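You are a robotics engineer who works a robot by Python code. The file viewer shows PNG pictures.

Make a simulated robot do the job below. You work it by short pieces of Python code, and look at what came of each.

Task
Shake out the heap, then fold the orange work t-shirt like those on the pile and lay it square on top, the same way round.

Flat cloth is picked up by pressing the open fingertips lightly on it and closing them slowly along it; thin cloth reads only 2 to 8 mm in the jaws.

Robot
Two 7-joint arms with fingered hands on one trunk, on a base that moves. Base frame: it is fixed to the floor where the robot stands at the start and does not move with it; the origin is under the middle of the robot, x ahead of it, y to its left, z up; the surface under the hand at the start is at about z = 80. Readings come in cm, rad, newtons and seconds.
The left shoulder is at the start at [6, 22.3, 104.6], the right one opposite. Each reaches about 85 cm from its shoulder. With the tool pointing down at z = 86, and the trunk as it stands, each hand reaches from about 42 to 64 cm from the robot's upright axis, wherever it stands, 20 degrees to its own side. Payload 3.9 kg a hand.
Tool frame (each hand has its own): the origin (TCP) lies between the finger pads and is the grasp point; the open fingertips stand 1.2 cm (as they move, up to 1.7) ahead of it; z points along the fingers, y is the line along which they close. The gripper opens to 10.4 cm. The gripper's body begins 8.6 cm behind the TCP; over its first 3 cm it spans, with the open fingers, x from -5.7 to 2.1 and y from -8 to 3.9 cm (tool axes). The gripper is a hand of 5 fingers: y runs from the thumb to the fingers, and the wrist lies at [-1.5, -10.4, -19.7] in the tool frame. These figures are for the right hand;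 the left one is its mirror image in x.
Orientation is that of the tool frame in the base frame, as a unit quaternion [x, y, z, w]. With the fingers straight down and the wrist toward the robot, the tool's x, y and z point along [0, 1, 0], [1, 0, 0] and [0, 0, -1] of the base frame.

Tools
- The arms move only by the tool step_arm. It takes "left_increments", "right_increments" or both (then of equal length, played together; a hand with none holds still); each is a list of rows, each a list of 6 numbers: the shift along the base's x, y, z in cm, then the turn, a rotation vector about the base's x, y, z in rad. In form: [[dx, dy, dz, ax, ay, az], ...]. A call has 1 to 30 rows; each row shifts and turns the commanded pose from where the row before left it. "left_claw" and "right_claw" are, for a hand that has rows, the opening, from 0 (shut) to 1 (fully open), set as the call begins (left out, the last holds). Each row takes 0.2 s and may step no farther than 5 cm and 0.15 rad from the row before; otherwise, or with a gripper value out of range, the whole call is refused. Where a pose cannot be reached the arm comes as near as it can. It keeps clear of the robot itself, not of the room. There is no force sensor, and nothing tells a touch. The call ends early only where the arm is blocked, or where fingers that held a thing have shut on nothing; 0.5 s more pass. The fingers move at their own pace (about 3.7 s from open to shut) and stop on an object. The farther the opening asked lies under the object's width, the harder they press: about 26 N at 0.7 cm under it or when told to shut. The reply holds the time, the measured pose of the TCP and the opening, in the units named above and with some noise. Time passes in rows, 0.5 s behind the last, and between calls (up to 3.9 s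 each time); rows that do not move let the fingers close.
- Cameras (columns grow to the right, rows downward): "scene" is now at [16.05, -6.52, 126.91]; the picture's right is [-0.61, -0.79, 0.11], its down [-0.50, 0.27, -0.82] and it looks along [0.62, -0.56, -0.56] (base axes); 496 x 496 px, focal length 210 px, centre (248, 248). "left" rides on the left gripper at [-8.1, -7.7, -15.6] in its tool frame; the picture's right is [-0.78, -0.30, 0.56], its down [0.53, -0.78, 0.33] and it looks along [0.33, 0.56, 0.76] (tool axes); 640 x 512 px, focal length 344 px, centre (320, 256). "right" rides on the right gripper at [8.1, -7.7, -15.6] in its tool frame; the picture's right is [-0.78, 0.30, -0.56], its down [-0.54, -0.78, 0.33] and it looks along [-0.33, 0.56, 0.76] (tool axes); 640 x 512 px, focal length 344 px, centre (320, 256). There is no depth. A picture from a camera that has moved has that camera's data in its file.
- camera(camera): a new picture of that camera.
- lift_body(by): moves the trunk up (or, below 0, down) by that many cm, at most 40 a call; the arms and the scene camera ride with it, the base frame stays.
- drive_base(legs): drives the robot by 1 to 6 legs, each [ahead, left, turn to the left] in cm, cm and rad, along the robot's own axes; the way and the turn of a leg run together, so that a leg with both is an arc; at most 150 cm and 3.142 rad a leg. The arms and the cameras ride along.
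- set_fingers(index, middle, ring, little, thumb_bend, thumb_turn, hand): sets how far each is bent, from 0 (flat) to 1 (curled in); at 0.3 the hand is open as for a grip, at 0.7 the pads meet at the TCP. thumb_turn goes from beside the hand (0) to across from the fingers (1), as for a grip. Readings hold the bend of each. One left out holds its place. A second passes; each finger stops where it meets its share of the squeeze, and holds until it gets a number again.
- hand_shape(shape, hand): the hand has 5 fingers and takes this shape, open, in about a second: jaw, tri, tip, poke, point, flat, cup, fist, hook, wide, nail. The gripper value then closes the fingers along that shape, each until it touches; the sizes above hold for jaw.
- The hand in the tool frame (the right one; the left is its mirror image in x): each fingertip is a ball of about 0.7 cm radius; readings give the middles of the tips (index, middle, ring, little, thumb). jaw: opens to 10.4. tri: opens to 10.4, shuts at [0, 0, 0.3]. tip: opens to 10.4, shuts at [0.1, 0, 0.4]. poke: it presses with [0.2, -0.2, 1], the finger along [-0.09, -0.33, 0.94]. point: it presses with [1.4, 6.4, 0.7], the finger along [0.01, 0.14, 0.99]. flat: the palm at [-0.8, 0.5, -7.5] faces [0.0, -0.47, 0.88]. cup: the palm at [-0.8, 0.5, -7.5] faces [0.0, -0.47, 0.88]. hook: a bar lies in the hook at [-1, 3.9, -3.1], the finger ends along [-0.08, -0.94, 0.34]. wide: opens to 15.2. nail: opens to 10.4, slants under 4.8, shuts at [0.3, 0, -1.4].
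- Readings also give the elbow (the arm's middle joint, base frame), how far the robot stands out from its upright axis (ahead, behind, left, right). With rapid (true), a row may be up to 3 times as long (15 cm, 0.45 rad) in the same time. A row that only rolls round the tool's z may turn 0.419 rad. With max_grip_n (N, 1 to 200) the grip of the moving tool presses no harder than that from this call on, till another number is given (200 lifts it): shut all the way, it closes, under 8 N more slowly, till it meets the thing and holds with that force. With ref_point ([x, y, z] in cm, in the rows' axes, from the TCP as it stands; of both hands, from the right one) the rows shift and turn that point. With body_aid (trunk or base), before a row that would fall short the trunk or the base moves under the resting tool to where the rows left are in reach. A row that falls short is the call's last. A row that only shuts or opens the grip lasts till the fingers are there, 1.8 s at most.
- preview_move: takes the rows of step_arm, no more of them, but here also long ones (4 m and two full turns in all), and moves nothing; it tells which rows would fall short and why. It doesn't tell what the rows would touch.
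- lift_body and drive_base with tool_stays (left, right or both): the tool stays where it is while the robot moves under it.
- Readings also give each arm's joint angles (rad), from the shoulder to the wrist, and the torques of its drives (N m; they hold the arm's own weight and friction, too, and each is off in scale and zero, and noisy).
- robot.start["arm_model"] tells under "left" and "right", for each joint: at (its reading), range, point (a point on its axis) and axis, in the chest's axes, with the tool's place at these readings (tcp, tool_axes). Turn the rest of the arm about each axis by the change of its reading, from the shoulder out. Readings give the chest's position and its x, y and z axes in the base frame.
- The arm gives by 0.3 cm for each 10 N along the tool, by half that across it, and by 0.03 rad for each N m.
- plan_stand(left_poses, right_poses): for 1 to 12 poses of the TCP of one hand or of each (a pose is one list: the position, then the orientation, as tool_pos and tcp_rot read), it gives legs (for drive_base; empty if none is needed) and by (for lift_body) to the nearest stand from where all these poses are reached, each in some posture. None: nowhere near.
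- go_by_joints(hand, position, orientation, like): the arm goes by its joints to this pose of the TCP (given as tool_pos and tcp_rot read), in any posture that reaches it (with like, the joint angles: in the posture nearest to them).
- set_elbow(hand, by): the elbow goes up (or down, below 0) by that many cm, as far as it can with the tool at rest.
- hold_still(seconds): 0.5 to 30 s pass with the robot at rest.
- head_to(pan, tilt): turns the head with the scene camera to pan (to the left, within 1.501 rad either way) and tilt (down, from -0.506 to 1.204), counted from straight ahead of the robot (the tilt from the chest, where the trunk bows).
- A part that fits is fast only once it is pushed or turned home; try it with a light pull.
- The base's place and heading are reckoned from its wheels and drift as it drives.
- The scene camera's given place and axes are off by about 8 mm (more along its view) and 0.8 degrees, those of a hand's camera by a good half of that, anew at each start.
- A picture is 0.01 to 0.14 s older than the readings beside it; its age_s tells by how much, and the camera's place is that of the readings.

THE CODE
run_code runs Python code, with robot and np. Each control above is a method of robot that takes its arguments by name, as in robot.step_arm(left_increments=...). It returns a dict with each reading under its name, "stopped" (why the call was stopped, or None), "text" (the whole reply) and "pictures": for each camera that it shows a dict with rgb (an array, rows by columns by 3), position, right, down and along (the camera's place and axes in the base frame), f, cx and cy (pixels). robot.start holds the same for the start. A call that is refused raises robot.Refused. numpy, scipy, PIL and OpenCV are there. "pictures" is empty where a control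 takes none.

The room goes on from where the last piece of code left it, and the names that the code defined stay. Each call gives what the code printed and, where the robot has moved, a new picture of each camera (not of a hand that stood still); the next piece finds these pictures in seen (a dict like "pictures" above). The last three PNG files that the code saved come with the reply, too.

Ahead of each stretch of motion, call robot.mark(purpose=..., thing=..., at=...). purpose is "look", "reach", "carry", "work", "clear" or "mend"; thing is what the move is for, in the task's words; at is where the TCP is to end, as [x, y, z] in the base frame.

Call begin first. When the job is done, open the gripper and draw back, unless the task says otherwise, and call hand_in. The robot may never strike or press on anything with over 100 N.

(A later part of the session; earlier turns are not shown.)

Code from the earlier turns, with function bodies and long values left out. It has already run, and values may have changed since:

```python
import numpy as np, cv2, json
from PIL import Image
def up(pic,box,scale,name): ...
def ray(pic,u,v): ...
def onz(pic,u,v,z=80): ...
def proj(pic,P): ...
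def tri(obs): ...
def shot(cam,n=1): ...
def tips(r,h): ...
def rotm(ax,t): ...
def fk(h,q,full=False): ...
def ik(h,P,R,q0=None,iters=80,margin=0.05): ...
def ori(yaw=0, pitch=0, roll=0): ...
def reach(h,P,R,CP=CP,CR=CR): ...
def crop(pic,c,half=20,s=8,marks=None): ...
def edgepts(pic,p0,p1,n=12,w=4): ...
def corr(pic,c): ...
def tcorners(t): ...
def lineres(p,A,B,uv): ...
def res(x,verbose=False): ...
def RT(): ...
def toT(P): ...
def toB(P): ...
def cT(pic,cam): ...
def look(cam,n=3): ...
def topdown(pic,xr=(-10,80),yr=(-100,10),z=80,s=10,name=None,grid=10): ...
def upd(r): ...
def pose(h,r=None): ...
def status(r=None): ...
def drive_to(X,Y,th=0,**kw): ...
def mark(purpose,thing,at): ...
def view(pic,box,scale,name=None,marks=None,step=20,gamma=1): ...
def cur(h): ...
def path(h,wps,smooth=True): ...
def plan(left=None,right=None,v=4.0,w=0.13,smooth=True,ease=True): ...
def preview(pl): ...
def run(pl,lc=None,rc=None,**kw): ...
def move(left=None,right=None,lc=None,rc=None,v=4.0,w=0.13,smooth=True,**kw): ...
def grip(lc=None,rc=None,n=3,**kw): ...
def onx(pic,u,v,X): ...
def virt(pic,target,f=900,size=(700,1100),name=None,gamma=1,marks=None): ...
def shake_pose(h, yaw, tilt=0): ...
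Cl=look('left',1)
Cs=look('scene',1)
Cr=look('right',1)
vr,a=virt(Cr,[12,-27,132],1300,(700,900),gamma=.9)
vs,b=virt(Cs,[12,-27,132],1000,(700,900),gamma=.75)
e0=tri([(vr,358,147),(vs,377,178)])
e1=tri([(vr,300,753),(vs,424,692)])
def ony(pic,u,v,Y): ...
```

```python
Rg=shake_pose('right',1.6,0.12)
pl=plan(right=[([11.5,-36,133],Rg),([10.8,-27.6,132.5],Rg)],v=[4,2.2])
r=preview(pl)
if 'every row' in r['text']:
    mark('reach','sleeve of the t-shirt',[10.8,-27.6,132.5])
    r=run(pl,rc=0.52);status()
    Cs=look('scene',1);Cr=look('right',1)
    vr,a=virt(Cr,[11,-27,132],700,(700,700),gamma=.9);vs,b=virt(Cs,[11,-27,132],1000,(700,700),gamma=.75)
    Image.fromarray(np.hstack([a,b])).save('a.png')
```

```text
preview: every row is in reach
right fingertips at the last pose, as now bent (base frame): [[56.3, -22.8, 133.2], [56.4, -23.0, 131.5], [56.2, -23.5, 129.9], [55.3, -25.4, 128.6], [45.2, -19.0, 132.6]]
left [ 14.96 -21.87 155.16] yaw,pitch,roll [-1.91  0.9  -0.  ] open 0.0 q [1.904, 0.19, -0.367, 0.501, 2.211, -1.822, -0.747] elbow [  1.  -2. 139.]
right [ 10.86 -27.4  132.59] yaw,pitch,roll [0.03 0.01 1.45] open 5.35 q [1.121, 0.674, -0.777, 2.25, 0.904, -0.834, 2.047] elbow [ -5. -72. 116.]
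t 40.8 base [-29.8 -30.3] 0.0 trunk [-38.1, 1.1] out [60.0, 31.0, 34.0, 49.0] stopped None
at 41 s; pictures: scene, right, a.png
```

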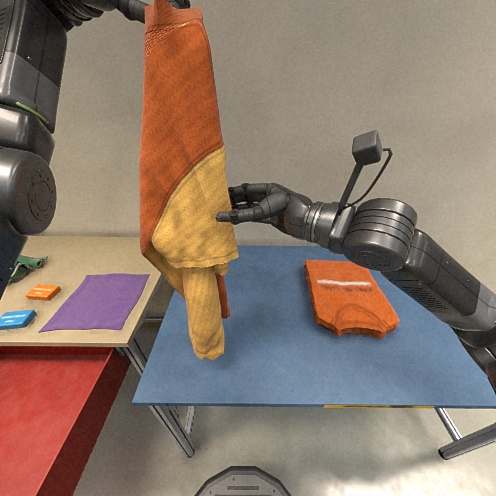

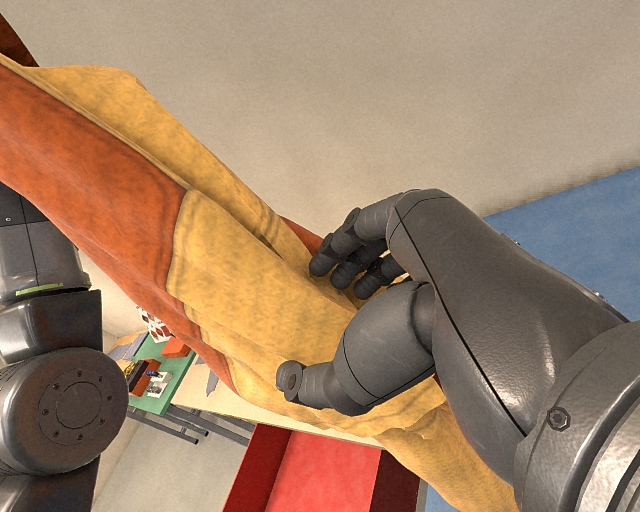

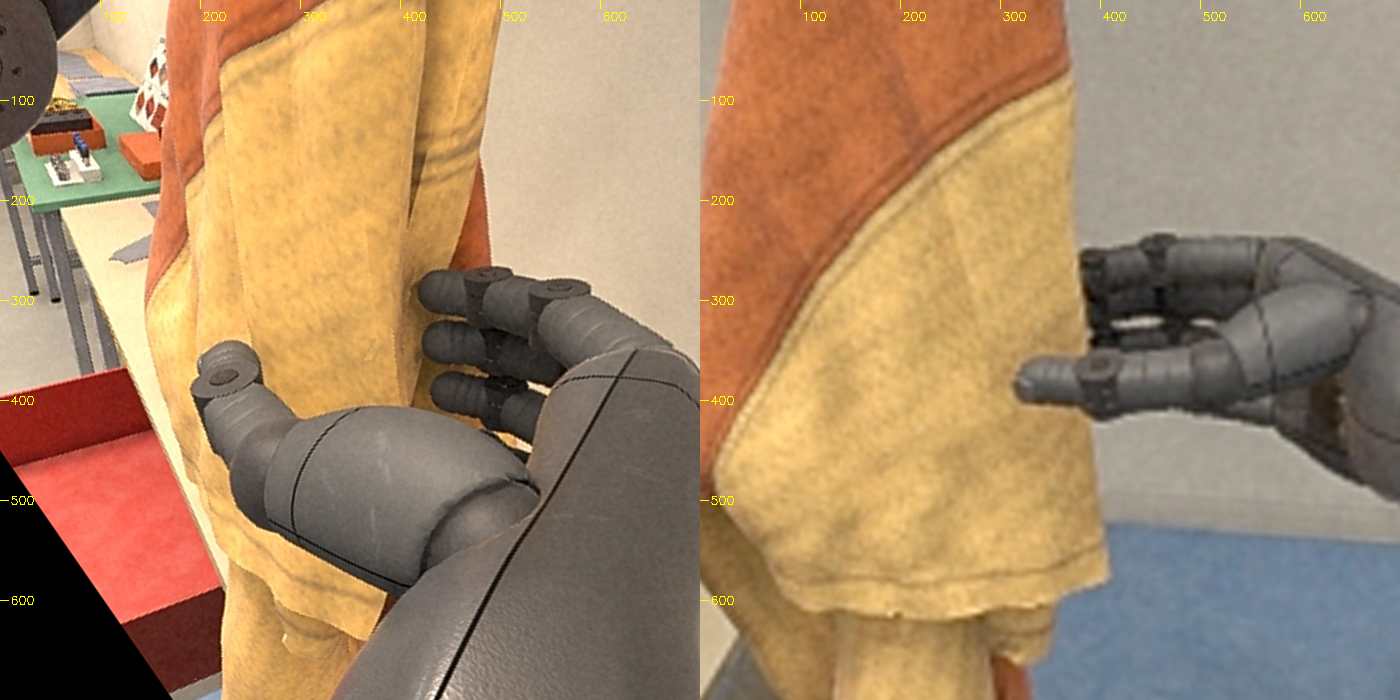

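```python
r=grip(rc=0,n=1);print(r['right_opening'],r['right_fingertips'])
if r['right_opening']>1: r=grip(rc=0,n=1);print(r['right_opening'],r['right_fingertips'])
mark('work','t-shirt (draw the sleeve out)',[14,-41,143])
r=move(right=[([14,-41,143],shake_pose('right',1.5,0.4))],v=3);status()
```

```text
0.0 [[0.66, 0.16, 0.41], [-1.14, 0.28, 0.4], [-2.73, -0.02, 0.09], [-4.28, 0.1, -1.19], [0.0, -0.86, 0.35]]
left [ 14.94 -21.97 155.18] yaw,pitch,roll [-1.91  0.9  -0.  ] open 0.0 q [1.906, 0.19, -0.367, 0.499, 2.211, -1.822, -0.749] elbow [  1.  -2. 139.]
right [ 13.99 -40.74 143.09] yaw,pitch,roll [-0.07  0.    1.17] open 0.0 q [1.529, 0.887, -0.675, 1.948, 1.531, -1.168, 1.616] elbow [ -7. -77. 127.]
t 46.9 base [-29.8 -30.4] 0.0 trunk [-38.1, 1.1] out [60.0, 31.0, 34.0, 55.0] stopped None
at 47 s; pictures: scene, right
```

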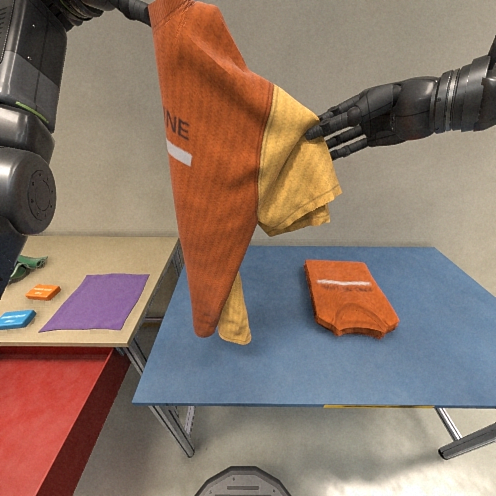

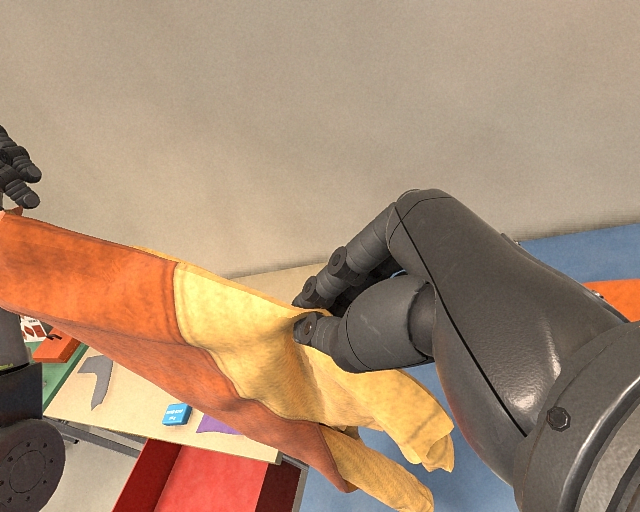

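```python
Cs=look('scene',1);Cr=look('right',1);Cl=look('left',1)
a=view(Cs,(200,30,380,260),4,gamma=.75);b=view(Cr,(120,230,480,500),3.4)
Image.fromarray(np.hstack([a[:918],b[:918]])).save('a.png');Image.fromarray(Cl['rgb']).save('b.png')
```

```text
at 49 s; pictures: a.png, b.png
```

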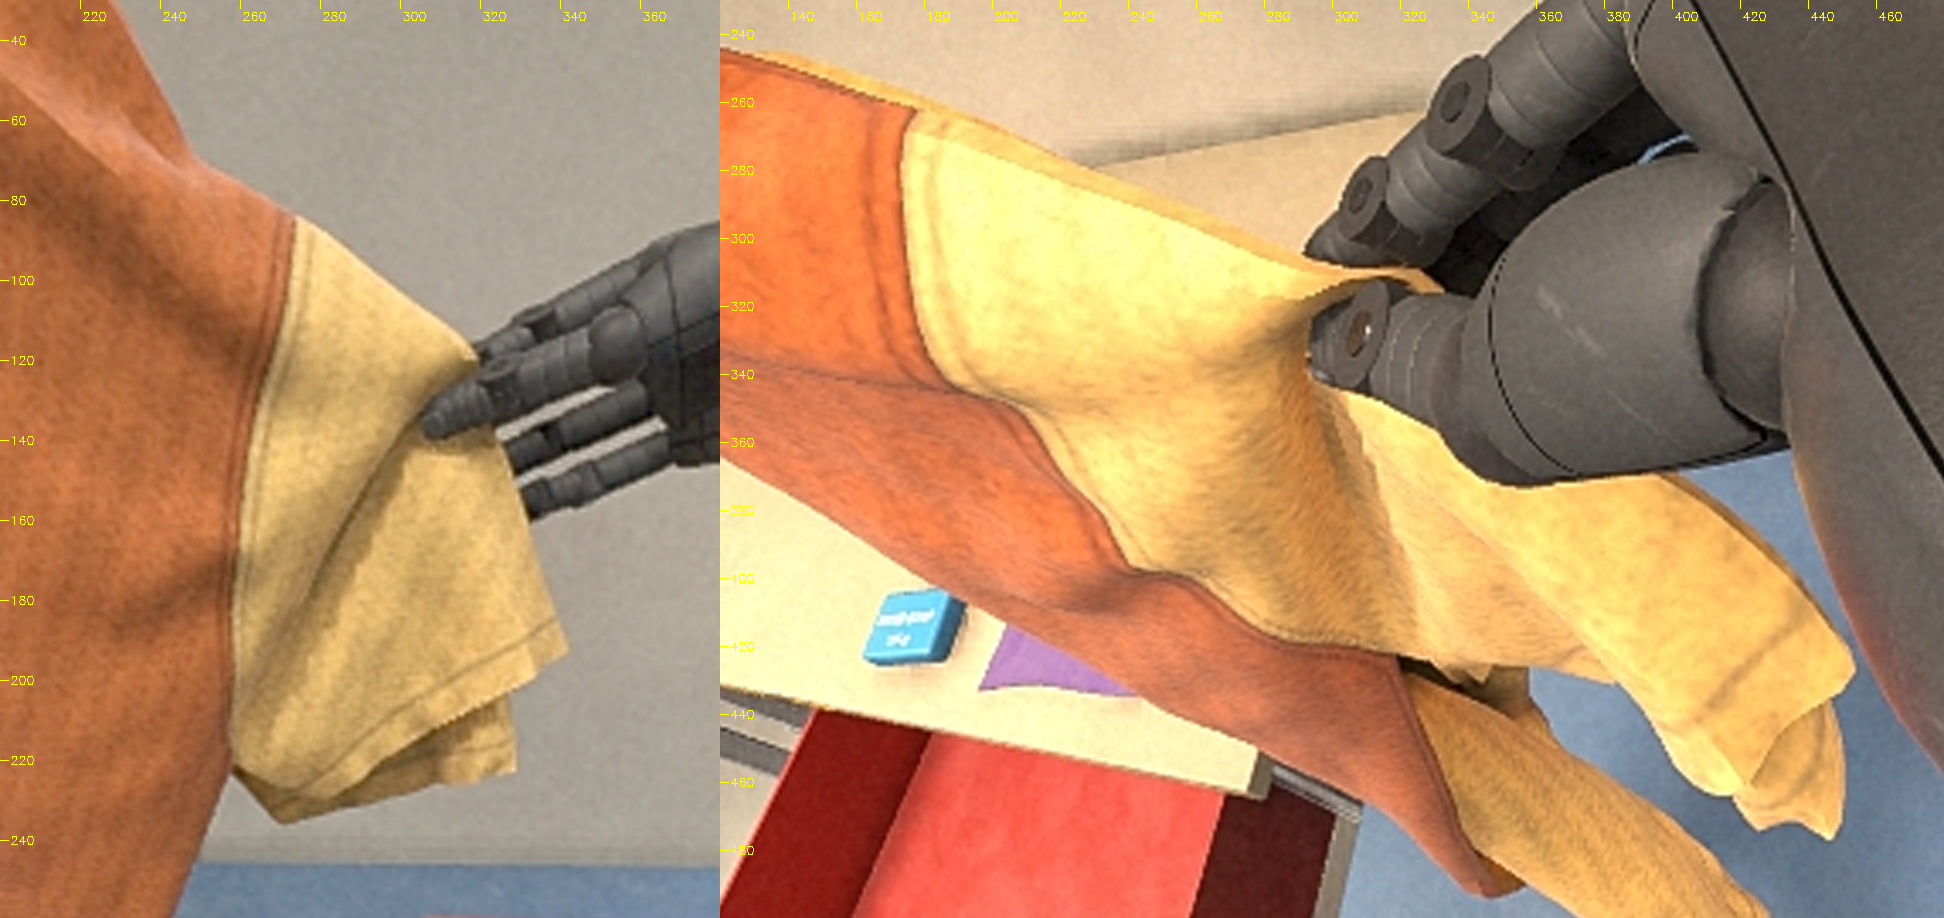

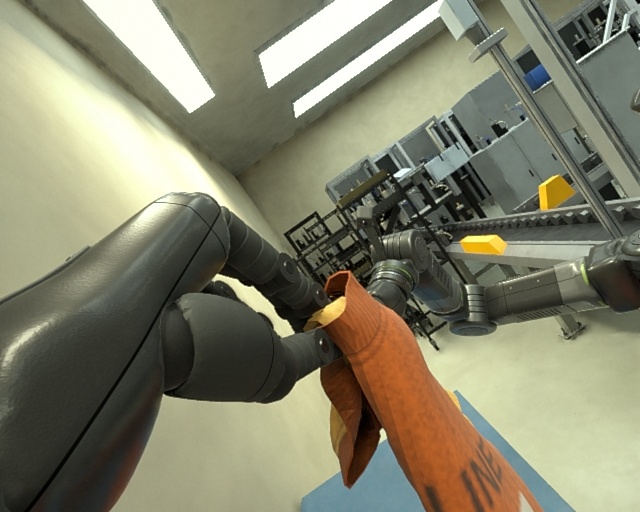

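```python
mark('mend','sleeve of the t-shirt (two were caught)',[10.6,-29,133])
r=move(right=[([10.8,-28,132.7],Rg)],v=3)
r=grip(rc=0.42,n=1)
r=move(right=[([10.4,-30.0,133],Rg)],v=1.0);status()
Cs=look('scene',1);Cr=look('right',1)
vr,a=virt(Cr,[11,-27,132],700,(700,700),gamma=1.1);vs,b=virt(Cs,[11,-27,132],1000,(700,700),gamma=.75)
Image.fromarray(np.hstack([a,b])).save('a.png')
```

```text
left [ 14.94 -21.92 155.17] yaw,pitch,roll [-1.91  0.9  -0.  ] open 0.0 q [1.904, 0.19, -0.367, 0.501, 2.211, -1.822, -0.749] elbow [  1.  -2. 139.]
right [ 10.43 -29.83 133.16] yaw,pitch,roll [0.03 0.   1.45] open 4.42 q [1.136, 0.771, -0.761, 2.271, 1.0, -0.792, 2.026] elbow [ -6. -74. 118.]
t 53.9 base [-29.8 -30.4] 0.0 trunk [-38.1, 1.1] out [60.0, 31.0, 34.0, 52.0] stopped None
at 54 s; pictures: scene, right, a.png
```

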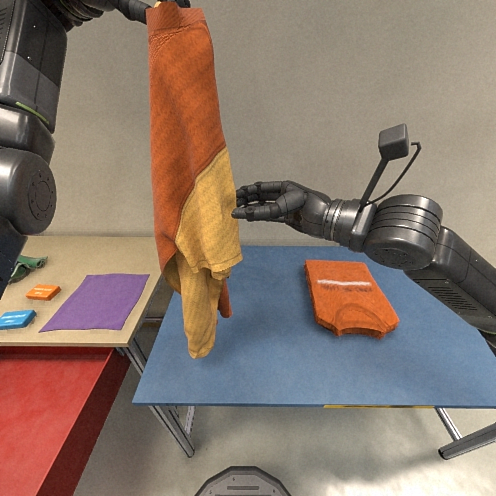

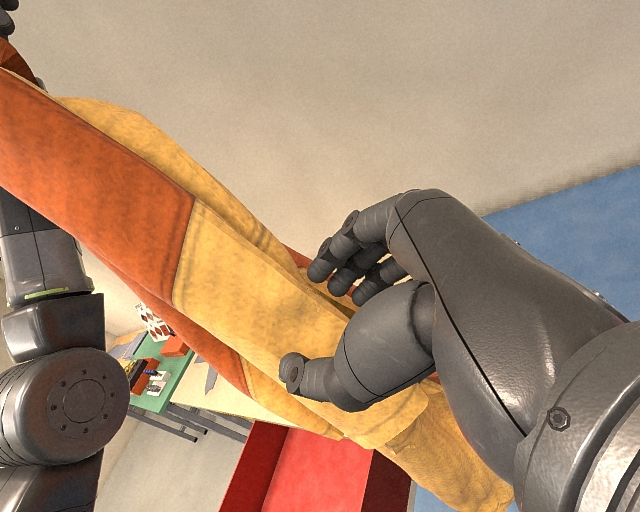

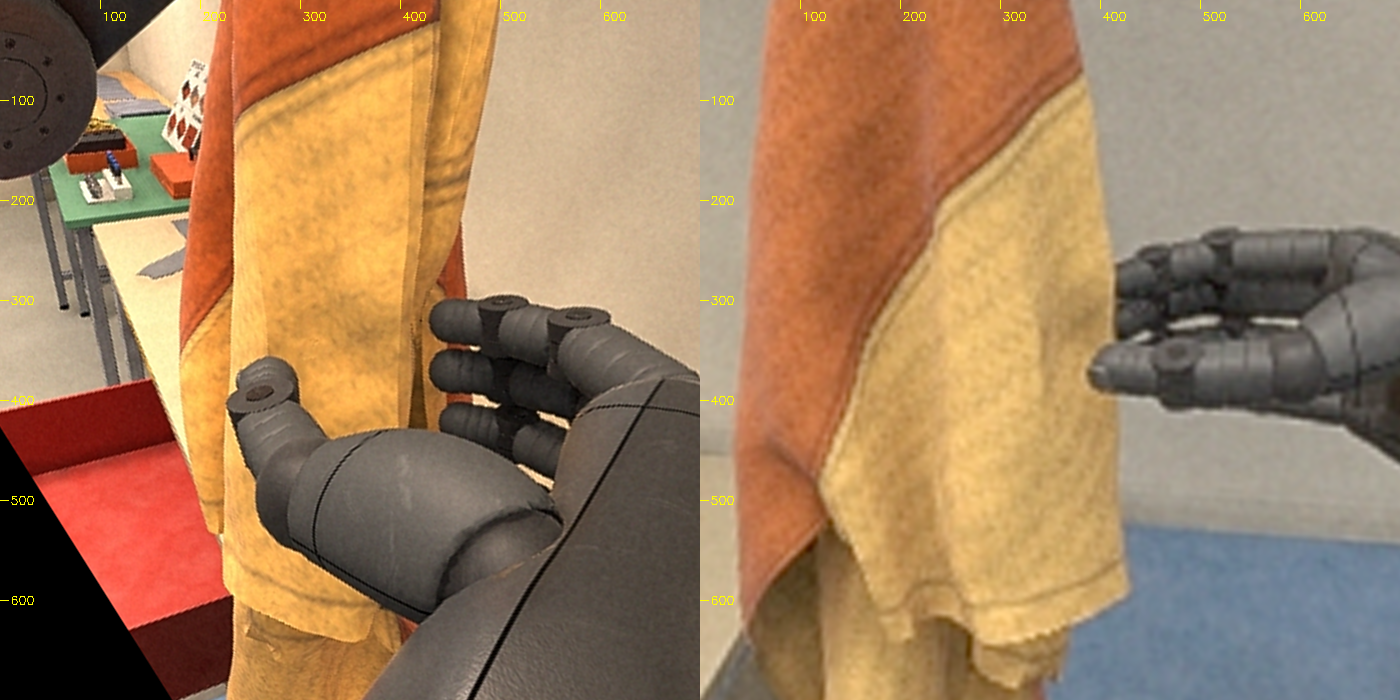

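```python
mark('reach','sleeve of the t-shirt',[10.6,-28.8,133])
r=move(right=[([10.6,-28.8,133],Rg)],v=1.2)
r=grip(rc=0,n=1);print(r['right_opening'],r['right_fingertips'])
mark('work','t-shirt (draw the sleeve out)',[14,-41,143])
r=move(right=[([14,-41,143],shake_pose('right',1.5,0.4))],v=3);status()
```

```text
0.0 [[0.83, 0.66, 0.5], [-0.63, 0.42, 0.62], [-2.83, 0.01, 0.02], [-4.3, 0.08, -1.14], [0.19, -0.67, 0.41]]
left [ 14.95 -21.96 155.17] yaw,pitch,roll [-1.91  0.9  -0.01] open 0.0 q [1.901, 0.192, -0.367, 0.506, 2.213, -1.82, -0.745] elbow [  1.  -2. 139.]
right [ 14.05 -40.83 143.12] yaw,pitch,roll [-0.07  0.    1.17] open 0.0 q [1.541, 0.901, -0.696, 1.946, 1.543, -1.152, 1.613] elbow [ -8. -77. 128.]
t 60.2 base [-29.8 -30.3] 0.0 trunk [-38.1, 1.1] out [60.0, 31.0, 34.0, 55.0] stopped None
at 60 s; pictures: scene, right
```

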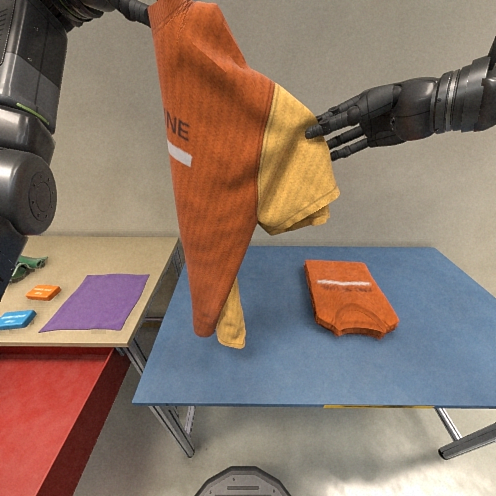

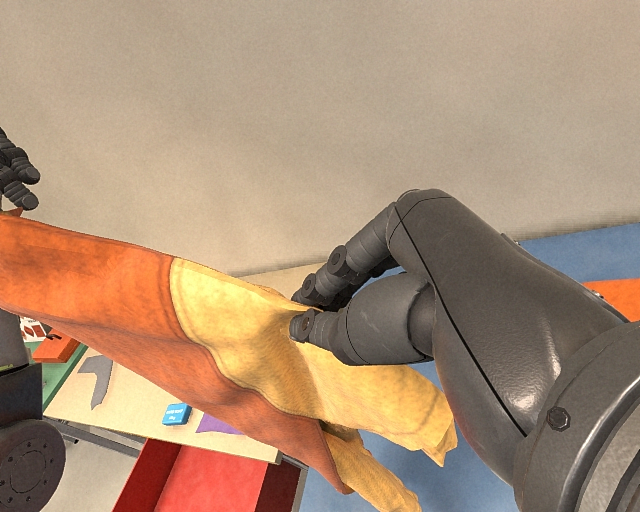

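```python
Cs=look('scene',4);Cr=look('right',2);Cl=look('left',2)
a=view(Cs,(240,150,360,260),7,gamma=.75);b=view(Cr,(310,350,470,490),5.5,gamma=1.3)
Image.fromarray(np.hstack([a[:770],b[:770]])).save('a.png');view(Cl,(260,250,600,512),3,'b.png',gamma=.7)
```

```text
at 64 s; pictures: a.png, b.png
```

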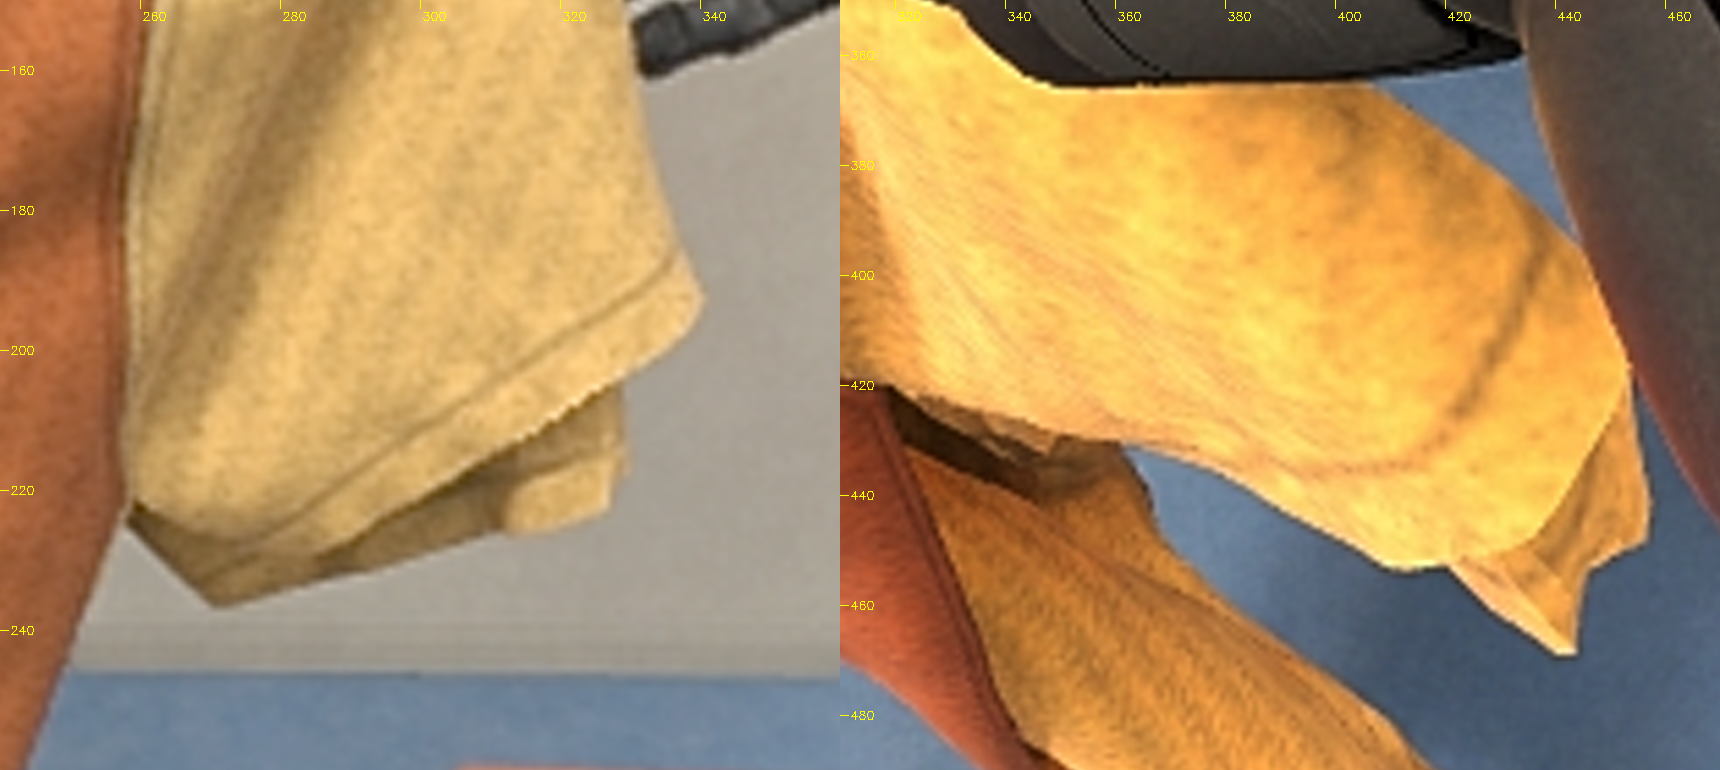

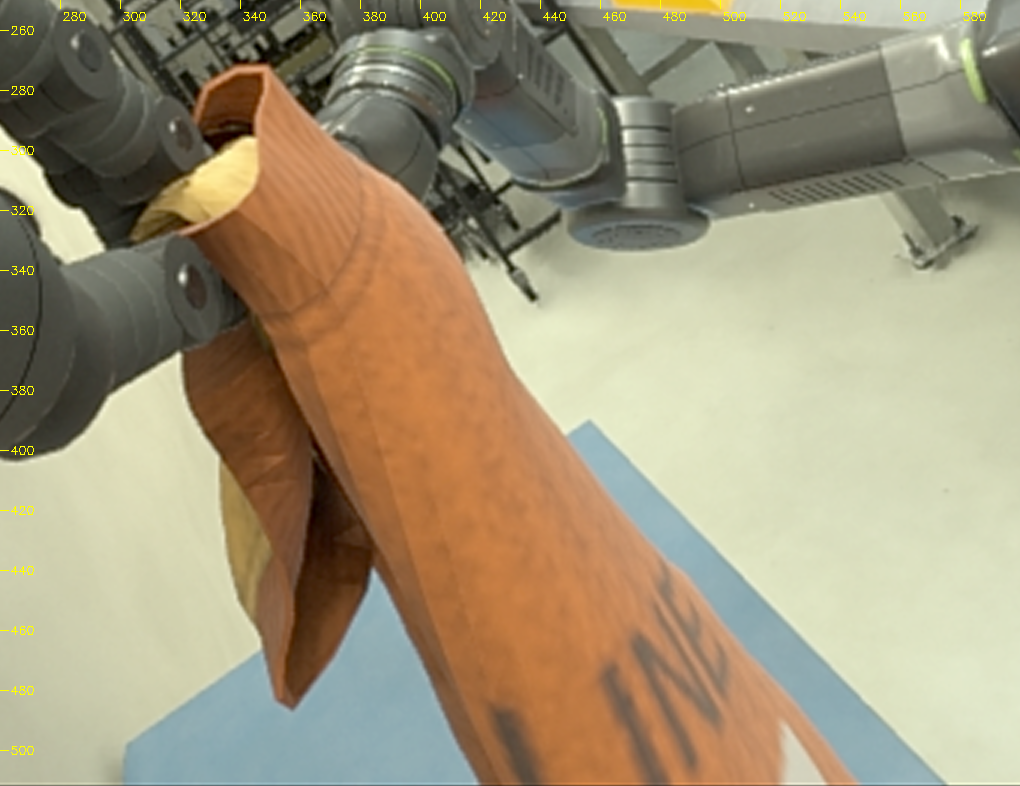

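```python
pl=plan(left=[([15,-23,139],ori(-1.6,0.7))],right=[([18,-36,153],ori(0,0.35,0.45))],v=3,w=0.12)
r=preview(pl)
if 'every row' in r['text']:
    mark('work','t-shirt (pass it to the right hand)',[18,-36,153])
    r=run(pl);status()
    mark('clear','collar of the t-shirt',[15,-13,141])
    r=grip(lc=0.6,n=1)
    pl=plan(left=[([15,-15,141],shake_pose('left',-1.5,0.3))],v=3,w=0.14);r=preview(pl)
    if 'every row' in r['text']: r=run(pl);status()
```

```text
preview: every row is in reach
left fingertips at the last pose, as now bent (base frame): [[55.3, -19.0, 139.0], [56.6, -19.3, 139.0], [58.7, -19.6, 139.0], [60.3, -19.7, 140.1], [56.2, -18.1, 138.2]]
right fingertips at the last pose, as now bent (base frame): [[55.2, -31.0, 153.2], [54.8, -32.2, 152.5], [53.8, -34.1, 152.0], [53.1, -35.8, 152.4], [53.9, -31.1, 152.6]]
left [ 14.91 -22.99 139.09] yaw,pitch,roll [-1.61  0.7  -0.01] open 0.0 q [1.41, 0.473, -0.469, 1.398, 2.066, -1.463, -0.531] elbow [  1.   6. 124.]
right [ 17.98 -35.65 153.08] yaw,pitch,roll [0.01 0.35 0.44] open 0.0 q [2.11, 0.445, -0.979, 1.431, 1.3, -1.564, 1.087] elbow [ -4. -65. 143.]
t 66.5 base [-29.8 -30.3] 0.0 trunk [-38.1, 1.1] out [52.0, 31.0, 44.0, 43.0] stopped None
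preview: every row is in reach
left fingertips at the last pose, as now bent (base frame): [[62.5, -12.9, 141.5], [62.7, -12.4, 139.9], [63.0, -11.6, 138.5], [63.7, -10.1, 137.3], [55.2, -10.3, 141.0]]
left [ 14.86 -14.89 141.01] yaw,pitch,roll [ 0.07  0.   -1.28] open 6.19 q [1.347, 1.045, -0.606, 1.953, 1.663, -0.988, 1.477] elbow [-12.  20. 124.]
right [ 17.98 -35.54 153.08] yaw,pitch,roll [0.01 0.35 0.44] open 0.0 q [2.108, 0.445, -0.981, 1.426, 1.3, -1.562, 1.084] elbow [ -4. -65. 143.]
t 71.3 base [-29.8 -30.4] 0.0 trunk [-38.1, 1.1] out [52.0, 31.0, 58.0, 43.0] stopped None
at 71 s; pictures: scene, right, left
```

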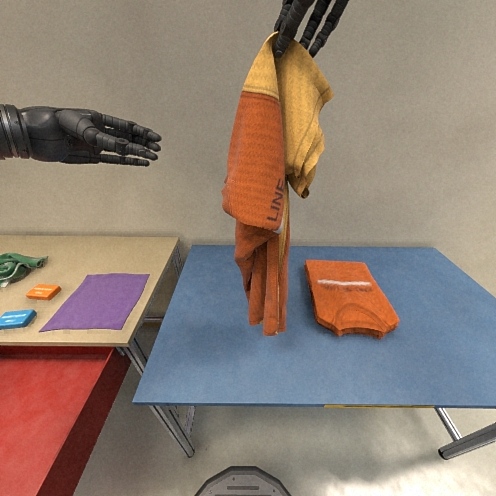

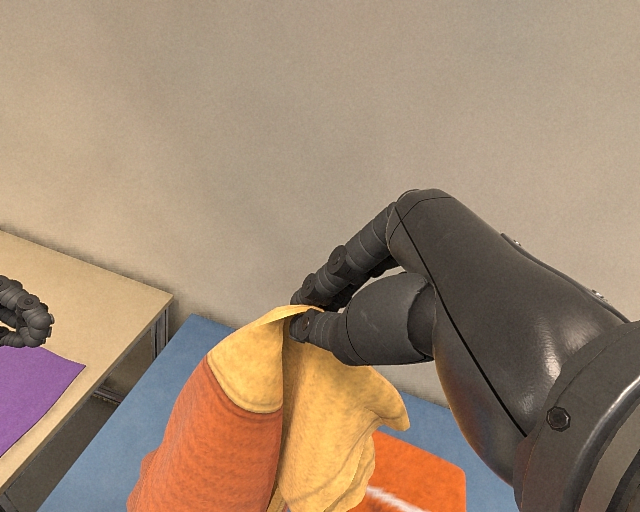

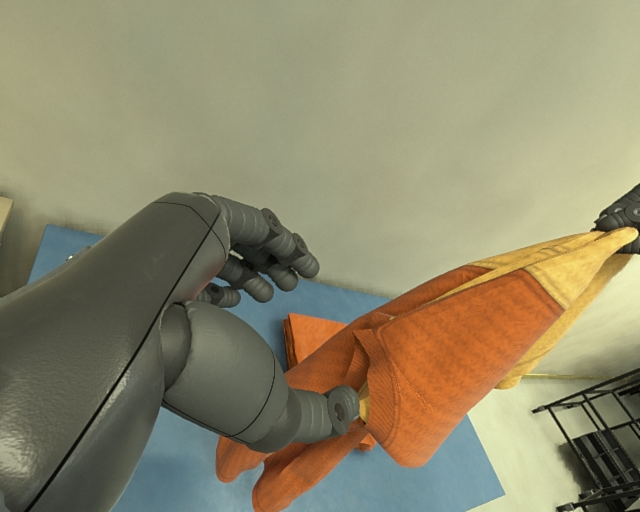

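```python
Cs=look('scene',1);Cl=look('left',1);Cr=look('right',1)
vl,a=virt(Cl,[17,-32,138],800,(700,1000),gamma=.8);vs,b=virt(Cs,[17,-32,138],900,(700,1000),gamma=.75)
Image.fromarray(np.hstack([a,b])).save('a.png')
```

```text
at 72 s; pictures: a.png
```

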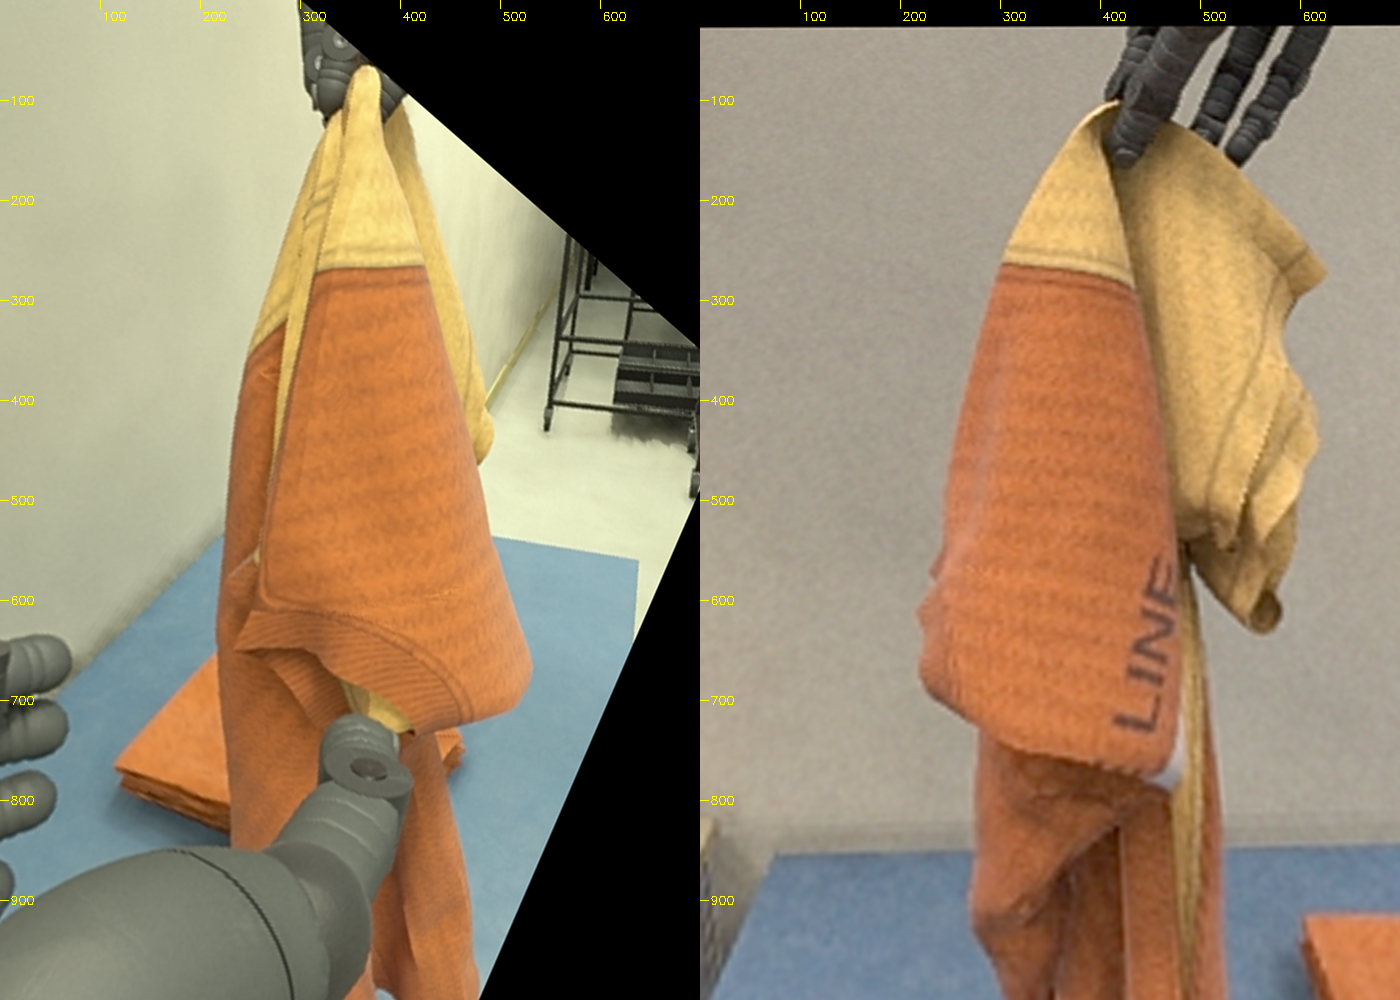

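```python
Cl=look('left',3);Cr=look('right',3);Cs=look('scene',4)
vl,a=virt(Cl,[18,-33,144],1500,(700,1000),gamma=.8);b=view(Cs,(255,20,355,220),5,gamma=.75)
Image.fromarray(np.hstack([a,b])).save('a.png')
view(Cr,(190,290,430,512),4.5,'b.png',gamma=1.3)
```

```text
at 72 s; pictures: a.png, b.png
```

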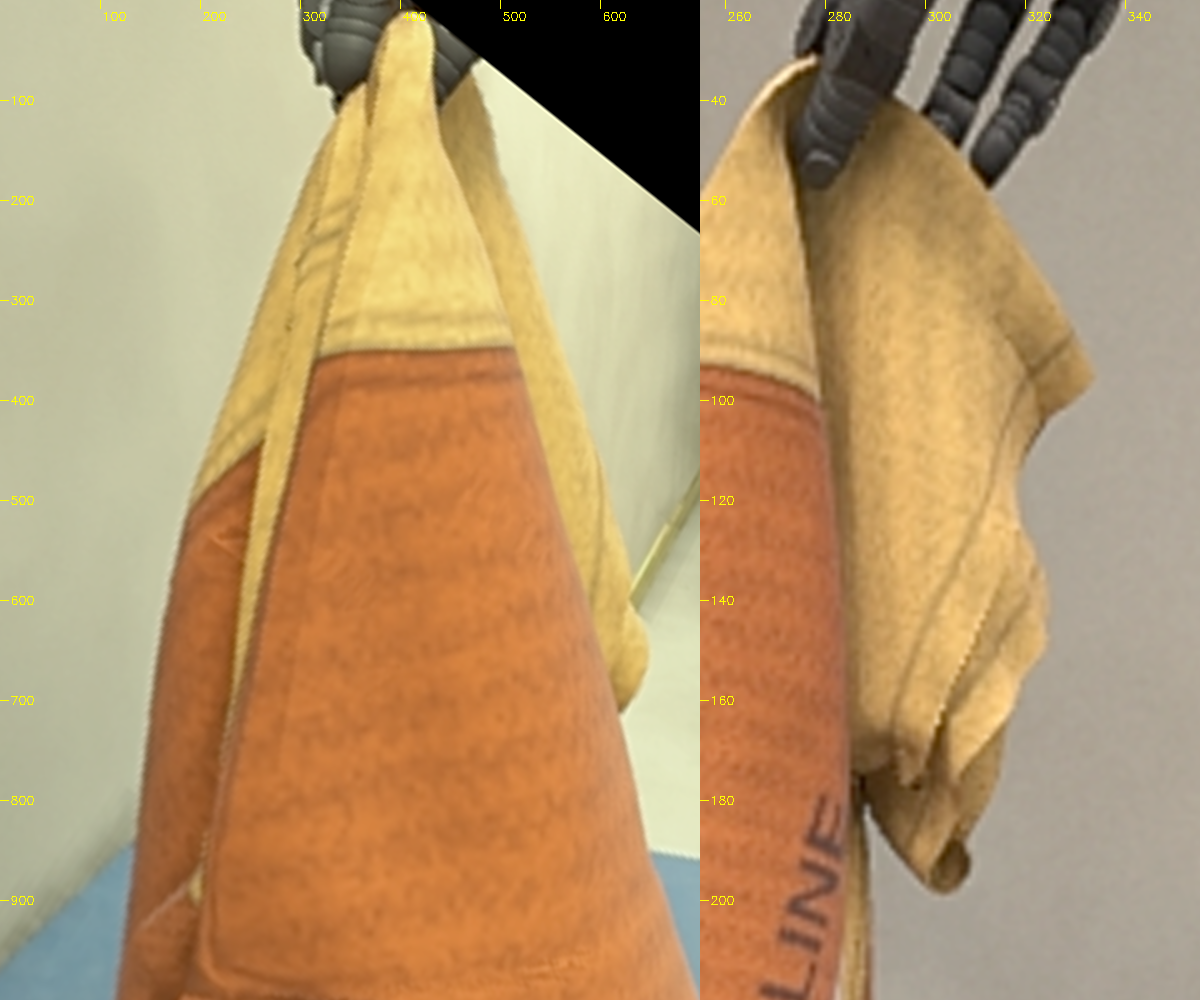

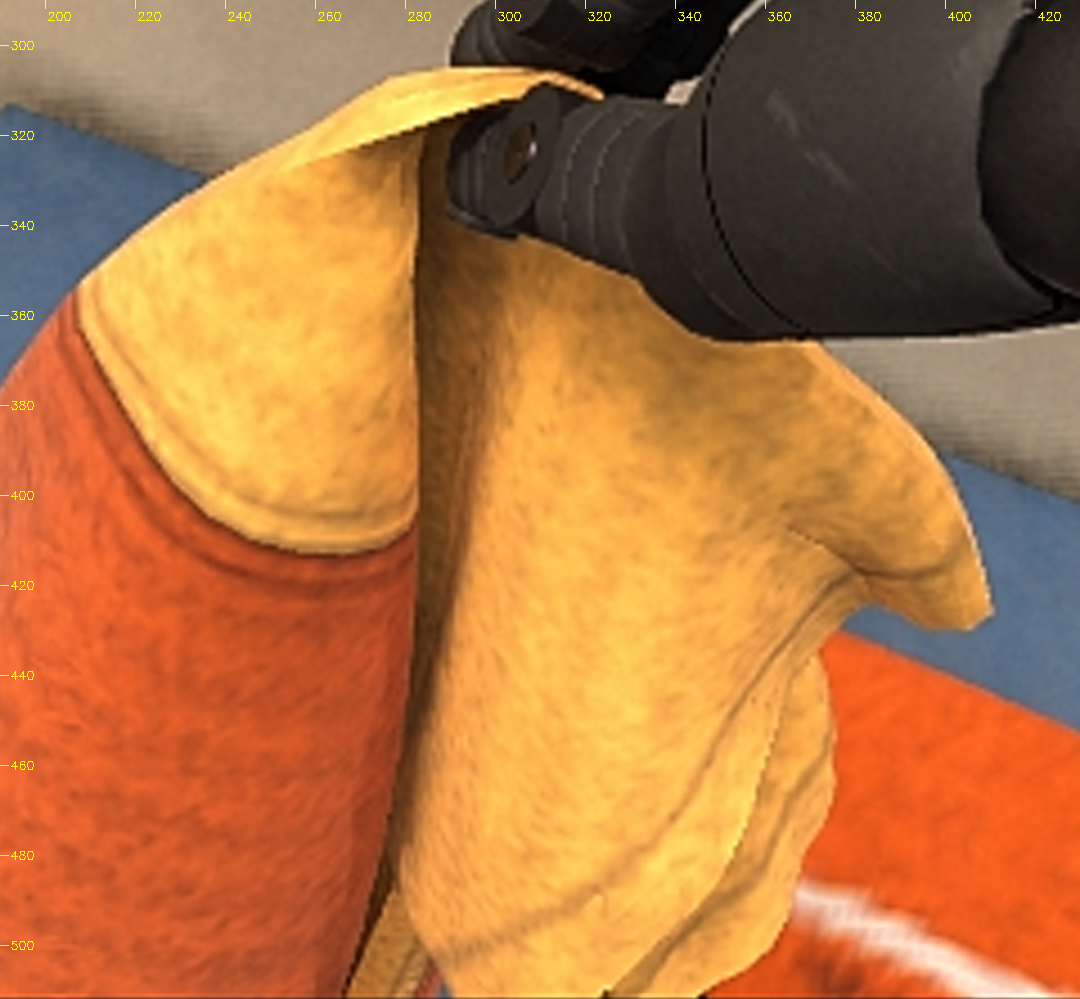

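```python
def epimatch(picA,ptsA,picB,polyB):
    polyB=np.array(polyB,float);t=np.linspace(0,len(polyB)-1,300)
    Q=np.stack([np.interp(t,np.arange(len(polyB)),polyB[:,i]) for i in range(2)],1)
    for a in ptsA:
        R_=[tri([(picA,*a),(picB,*q)]) for q in Q];e=np.array([x[1][0] for x in R_]);i=e.argmin()
        print(a,R_[i][0],e[i],Q[i].round(0))
polyR=[(207,355),(213,371),(224,389),(238,404),(252,411),(266,413),(276,411),(282,405)]
epimatch(vl,[(320,358),(360,353),(400,350),(450,347),(490,346),(514,347)],Cr,polyR)
print('scene silhouettes',onx(Cs,241,92,16.5),onx(Cs,280,99,14.5))
print('neck pt',tri([(Cl,353,333),(Cs,223,187)]))
for uv in [(300,430),(270,430),(215,450),(510,430)]: print(uv,ony(vl,*uv,-31.5))
print(Cl['position'])
```

```text
(320, 358) [ 17.25 -29.95 147.58] 0.24 [207. 355.]
(360, 353) [ 16.73 -30.16 147.82] 0.0 [207. 356.]
(400, 350) [ 16.13 -30.75 147.82] 0.0 [212. 367.]
(450, 347) [ 15.41 -31.68 147.76] 0.0 [221. 383.]
(490, 346) [ 14.88 -32.73 147.63] 0.0 [233. 399.]
(514, 347) [ 14.7  -33.94 147.42] 0.01 [251. 411.]
scene silhouettes [ 16.5 -29.9 148. ] [ 14.5 -35.4 147.2]
neck pt (array([ 19.56, -26.26, 133.13]), array([0.39, 0.39]))
(300, 430) [ 18.5 -31.5 145.9]
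(270, 430) [ 19.2 -31.5 145.8]
(215, 450) [ 20.5 -31.5 145.3]
(510, 430) [ 14.1 -31.5 146.2]
[  6.98878246  -3.69647749 153.12897409]
at 72 s; pictures: none, as the robot has not moved
```

```python
def frame(z,y):
    z=np.array(z,float);z/=np.linalg.norm(z);y=np.array(y,float);y-=z*(y@z);y/=np.linalg.norm(y);return np.stack([np.cross(y,z),y,z],1)
a_=np.array([.54,-.84,0]);c_=np.array([.84,.54,0])
Rmid=frame([.35,-.9,-.15],[0,0,1]);Rup=frame(a_,-c_)
G=np.array([15.15,-31.4,143.6])
pl=plan(left=[([11.5,-20,143],Rmid),(G-5*a_,Rup)],v=3,w=0.145)
r=preview(pl);print(len(pl['left'][0]))
r=preview(plan(left=[([11.5,-20,143],Rmid),(G-5*a_,Rup),(G,Rup)],v=3,w=0.145))
```

```text
preview: every row is in reach
left fingertips at the last pose, as now bent (base frame): [[48.6, -22.8, 143.0], [48.5, -22.8, 144.7], [48.4, -22.4, 146.3], [47.9, -21.3, 147.9], [56.1, -21.1, 143.7]]
23
preview: every row is in reach
left fingertips at the last pose, as now bent (base frame): [[49.5, -27.6, 143.1], [49.4, -27.7, 144.8], [49.4, -27.3, 146.4], [48.9, -26.2, 148.0], [57.1, -26.0, 143.7]]
at 72 s; pictures: scene
```

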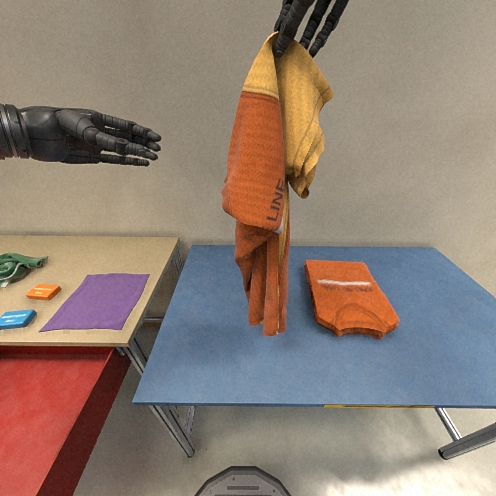

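```python
mark('reach','shoulder of the t-shirt',G)
r=run(pl,lc=0.42);status()
Cl=look('left',2);Cs=look('scene',2)
print(r['left_fingertips'])
tp=[G+Rup@np.array(t) for t in r['left_fingertips']]
vl,a=virt(Cl,G,700,(800,800),gamma=.8,marks=tp+[[17.25,-29.95,147.6],[17.8,-29.1,144]]);vs,b=virt(Cs,G,1100,(700,800),gamma=.75,marks=tp)
Image.fromarray(np.hstack([a,b])).save('a.png')
```

```text
left [ 12.37 -27.29 143.61] yaw,pitch,roll [-2.57 -0.    1.56] open 4.26 q [1.22, 0.351, -0.243, 1.745, 1.962, -1.314, -1.857] elbow [  1.   3. 118.]
right [ 17.96 -35.68 153.08] yaw,pitch,roll [0.01 0.35 0.44] open 0.0 q [2.11, 0.445, -0.979, 1.428, 1.3, -1.564, 1.086] elbow [ -4. -65. 143.]
t 76.5 base [-29.8 -30.4] 0.0 trunk [-38.1, 1.1] out [51.0, 31.0, 40.0, 43.0] stopped None
[[-0.65, 2.92, 0.43], [1.14, 2.87, 0.36], [2.7, 3.03, -0.02], [4.28, 3.02, -1.19], [0.03, -2.85, 0.27]]
at 77 s; pictures: scene, left, a.png
```

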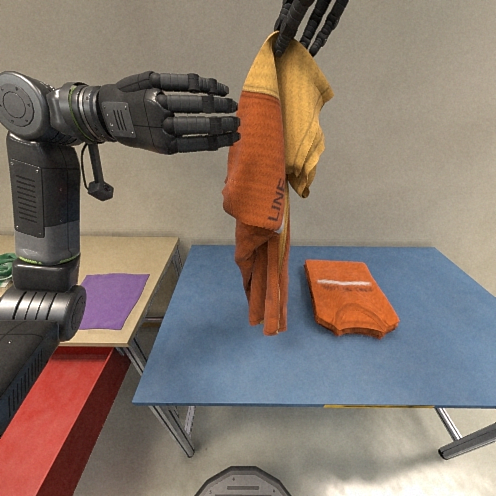

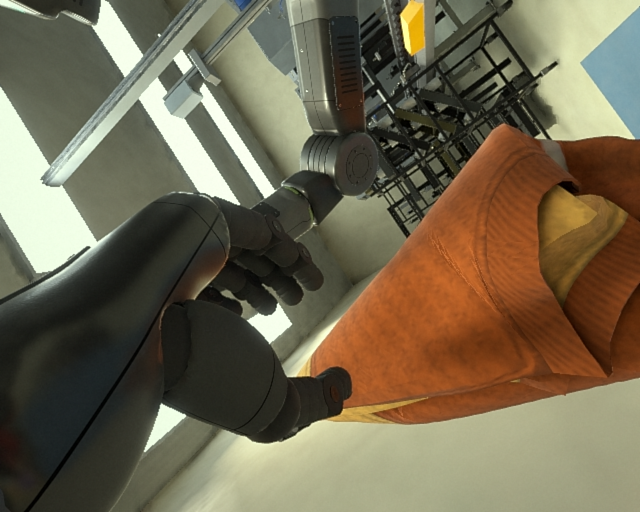

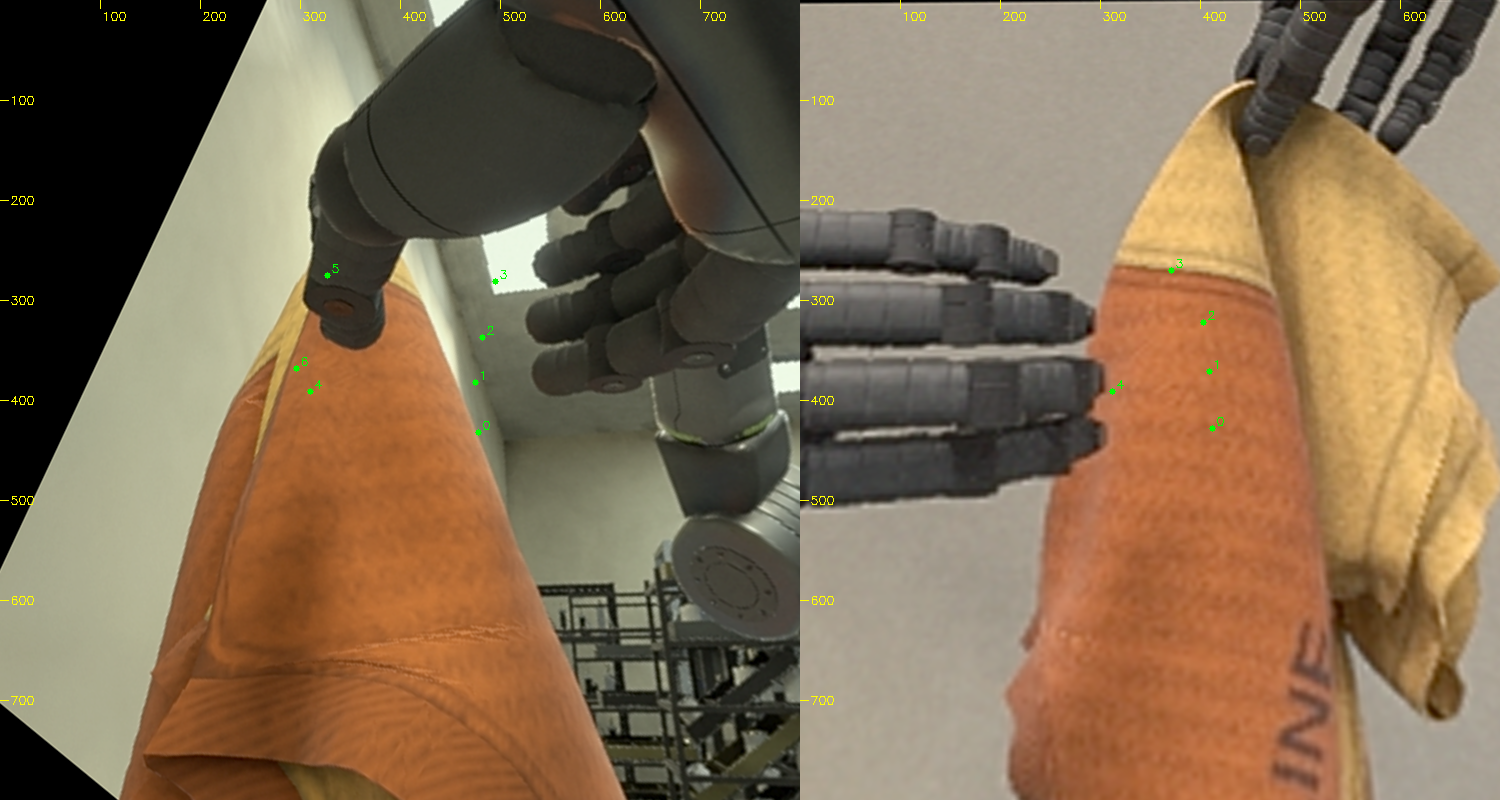

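```python
r=move(left=[(G,Rup)],v=2,lc=0.38)
r=grip(lc=0,n=1);print(r['left_opening'],r['left_fingertips'])
Cl=look('left',2);Cs=look('scene',2)
vl,a=virt(Cl,G,600,(800,800),gamma=.8);vs,b=virt(Cs,G,1100,(700,800),gamma=.75)
Image.fromarray(np.hstack([a,b])).save('a.png')
```

```text
0.0 [[-0.54, 0.5, 0.34], [0.92, 0.4, 0.53], [2.84, 0.15, -0.01], [4.24, 0.16, -1.18], [-0.03, -1.15, 0.46]]
at 81 s; pictures: scene, left, a.png
```

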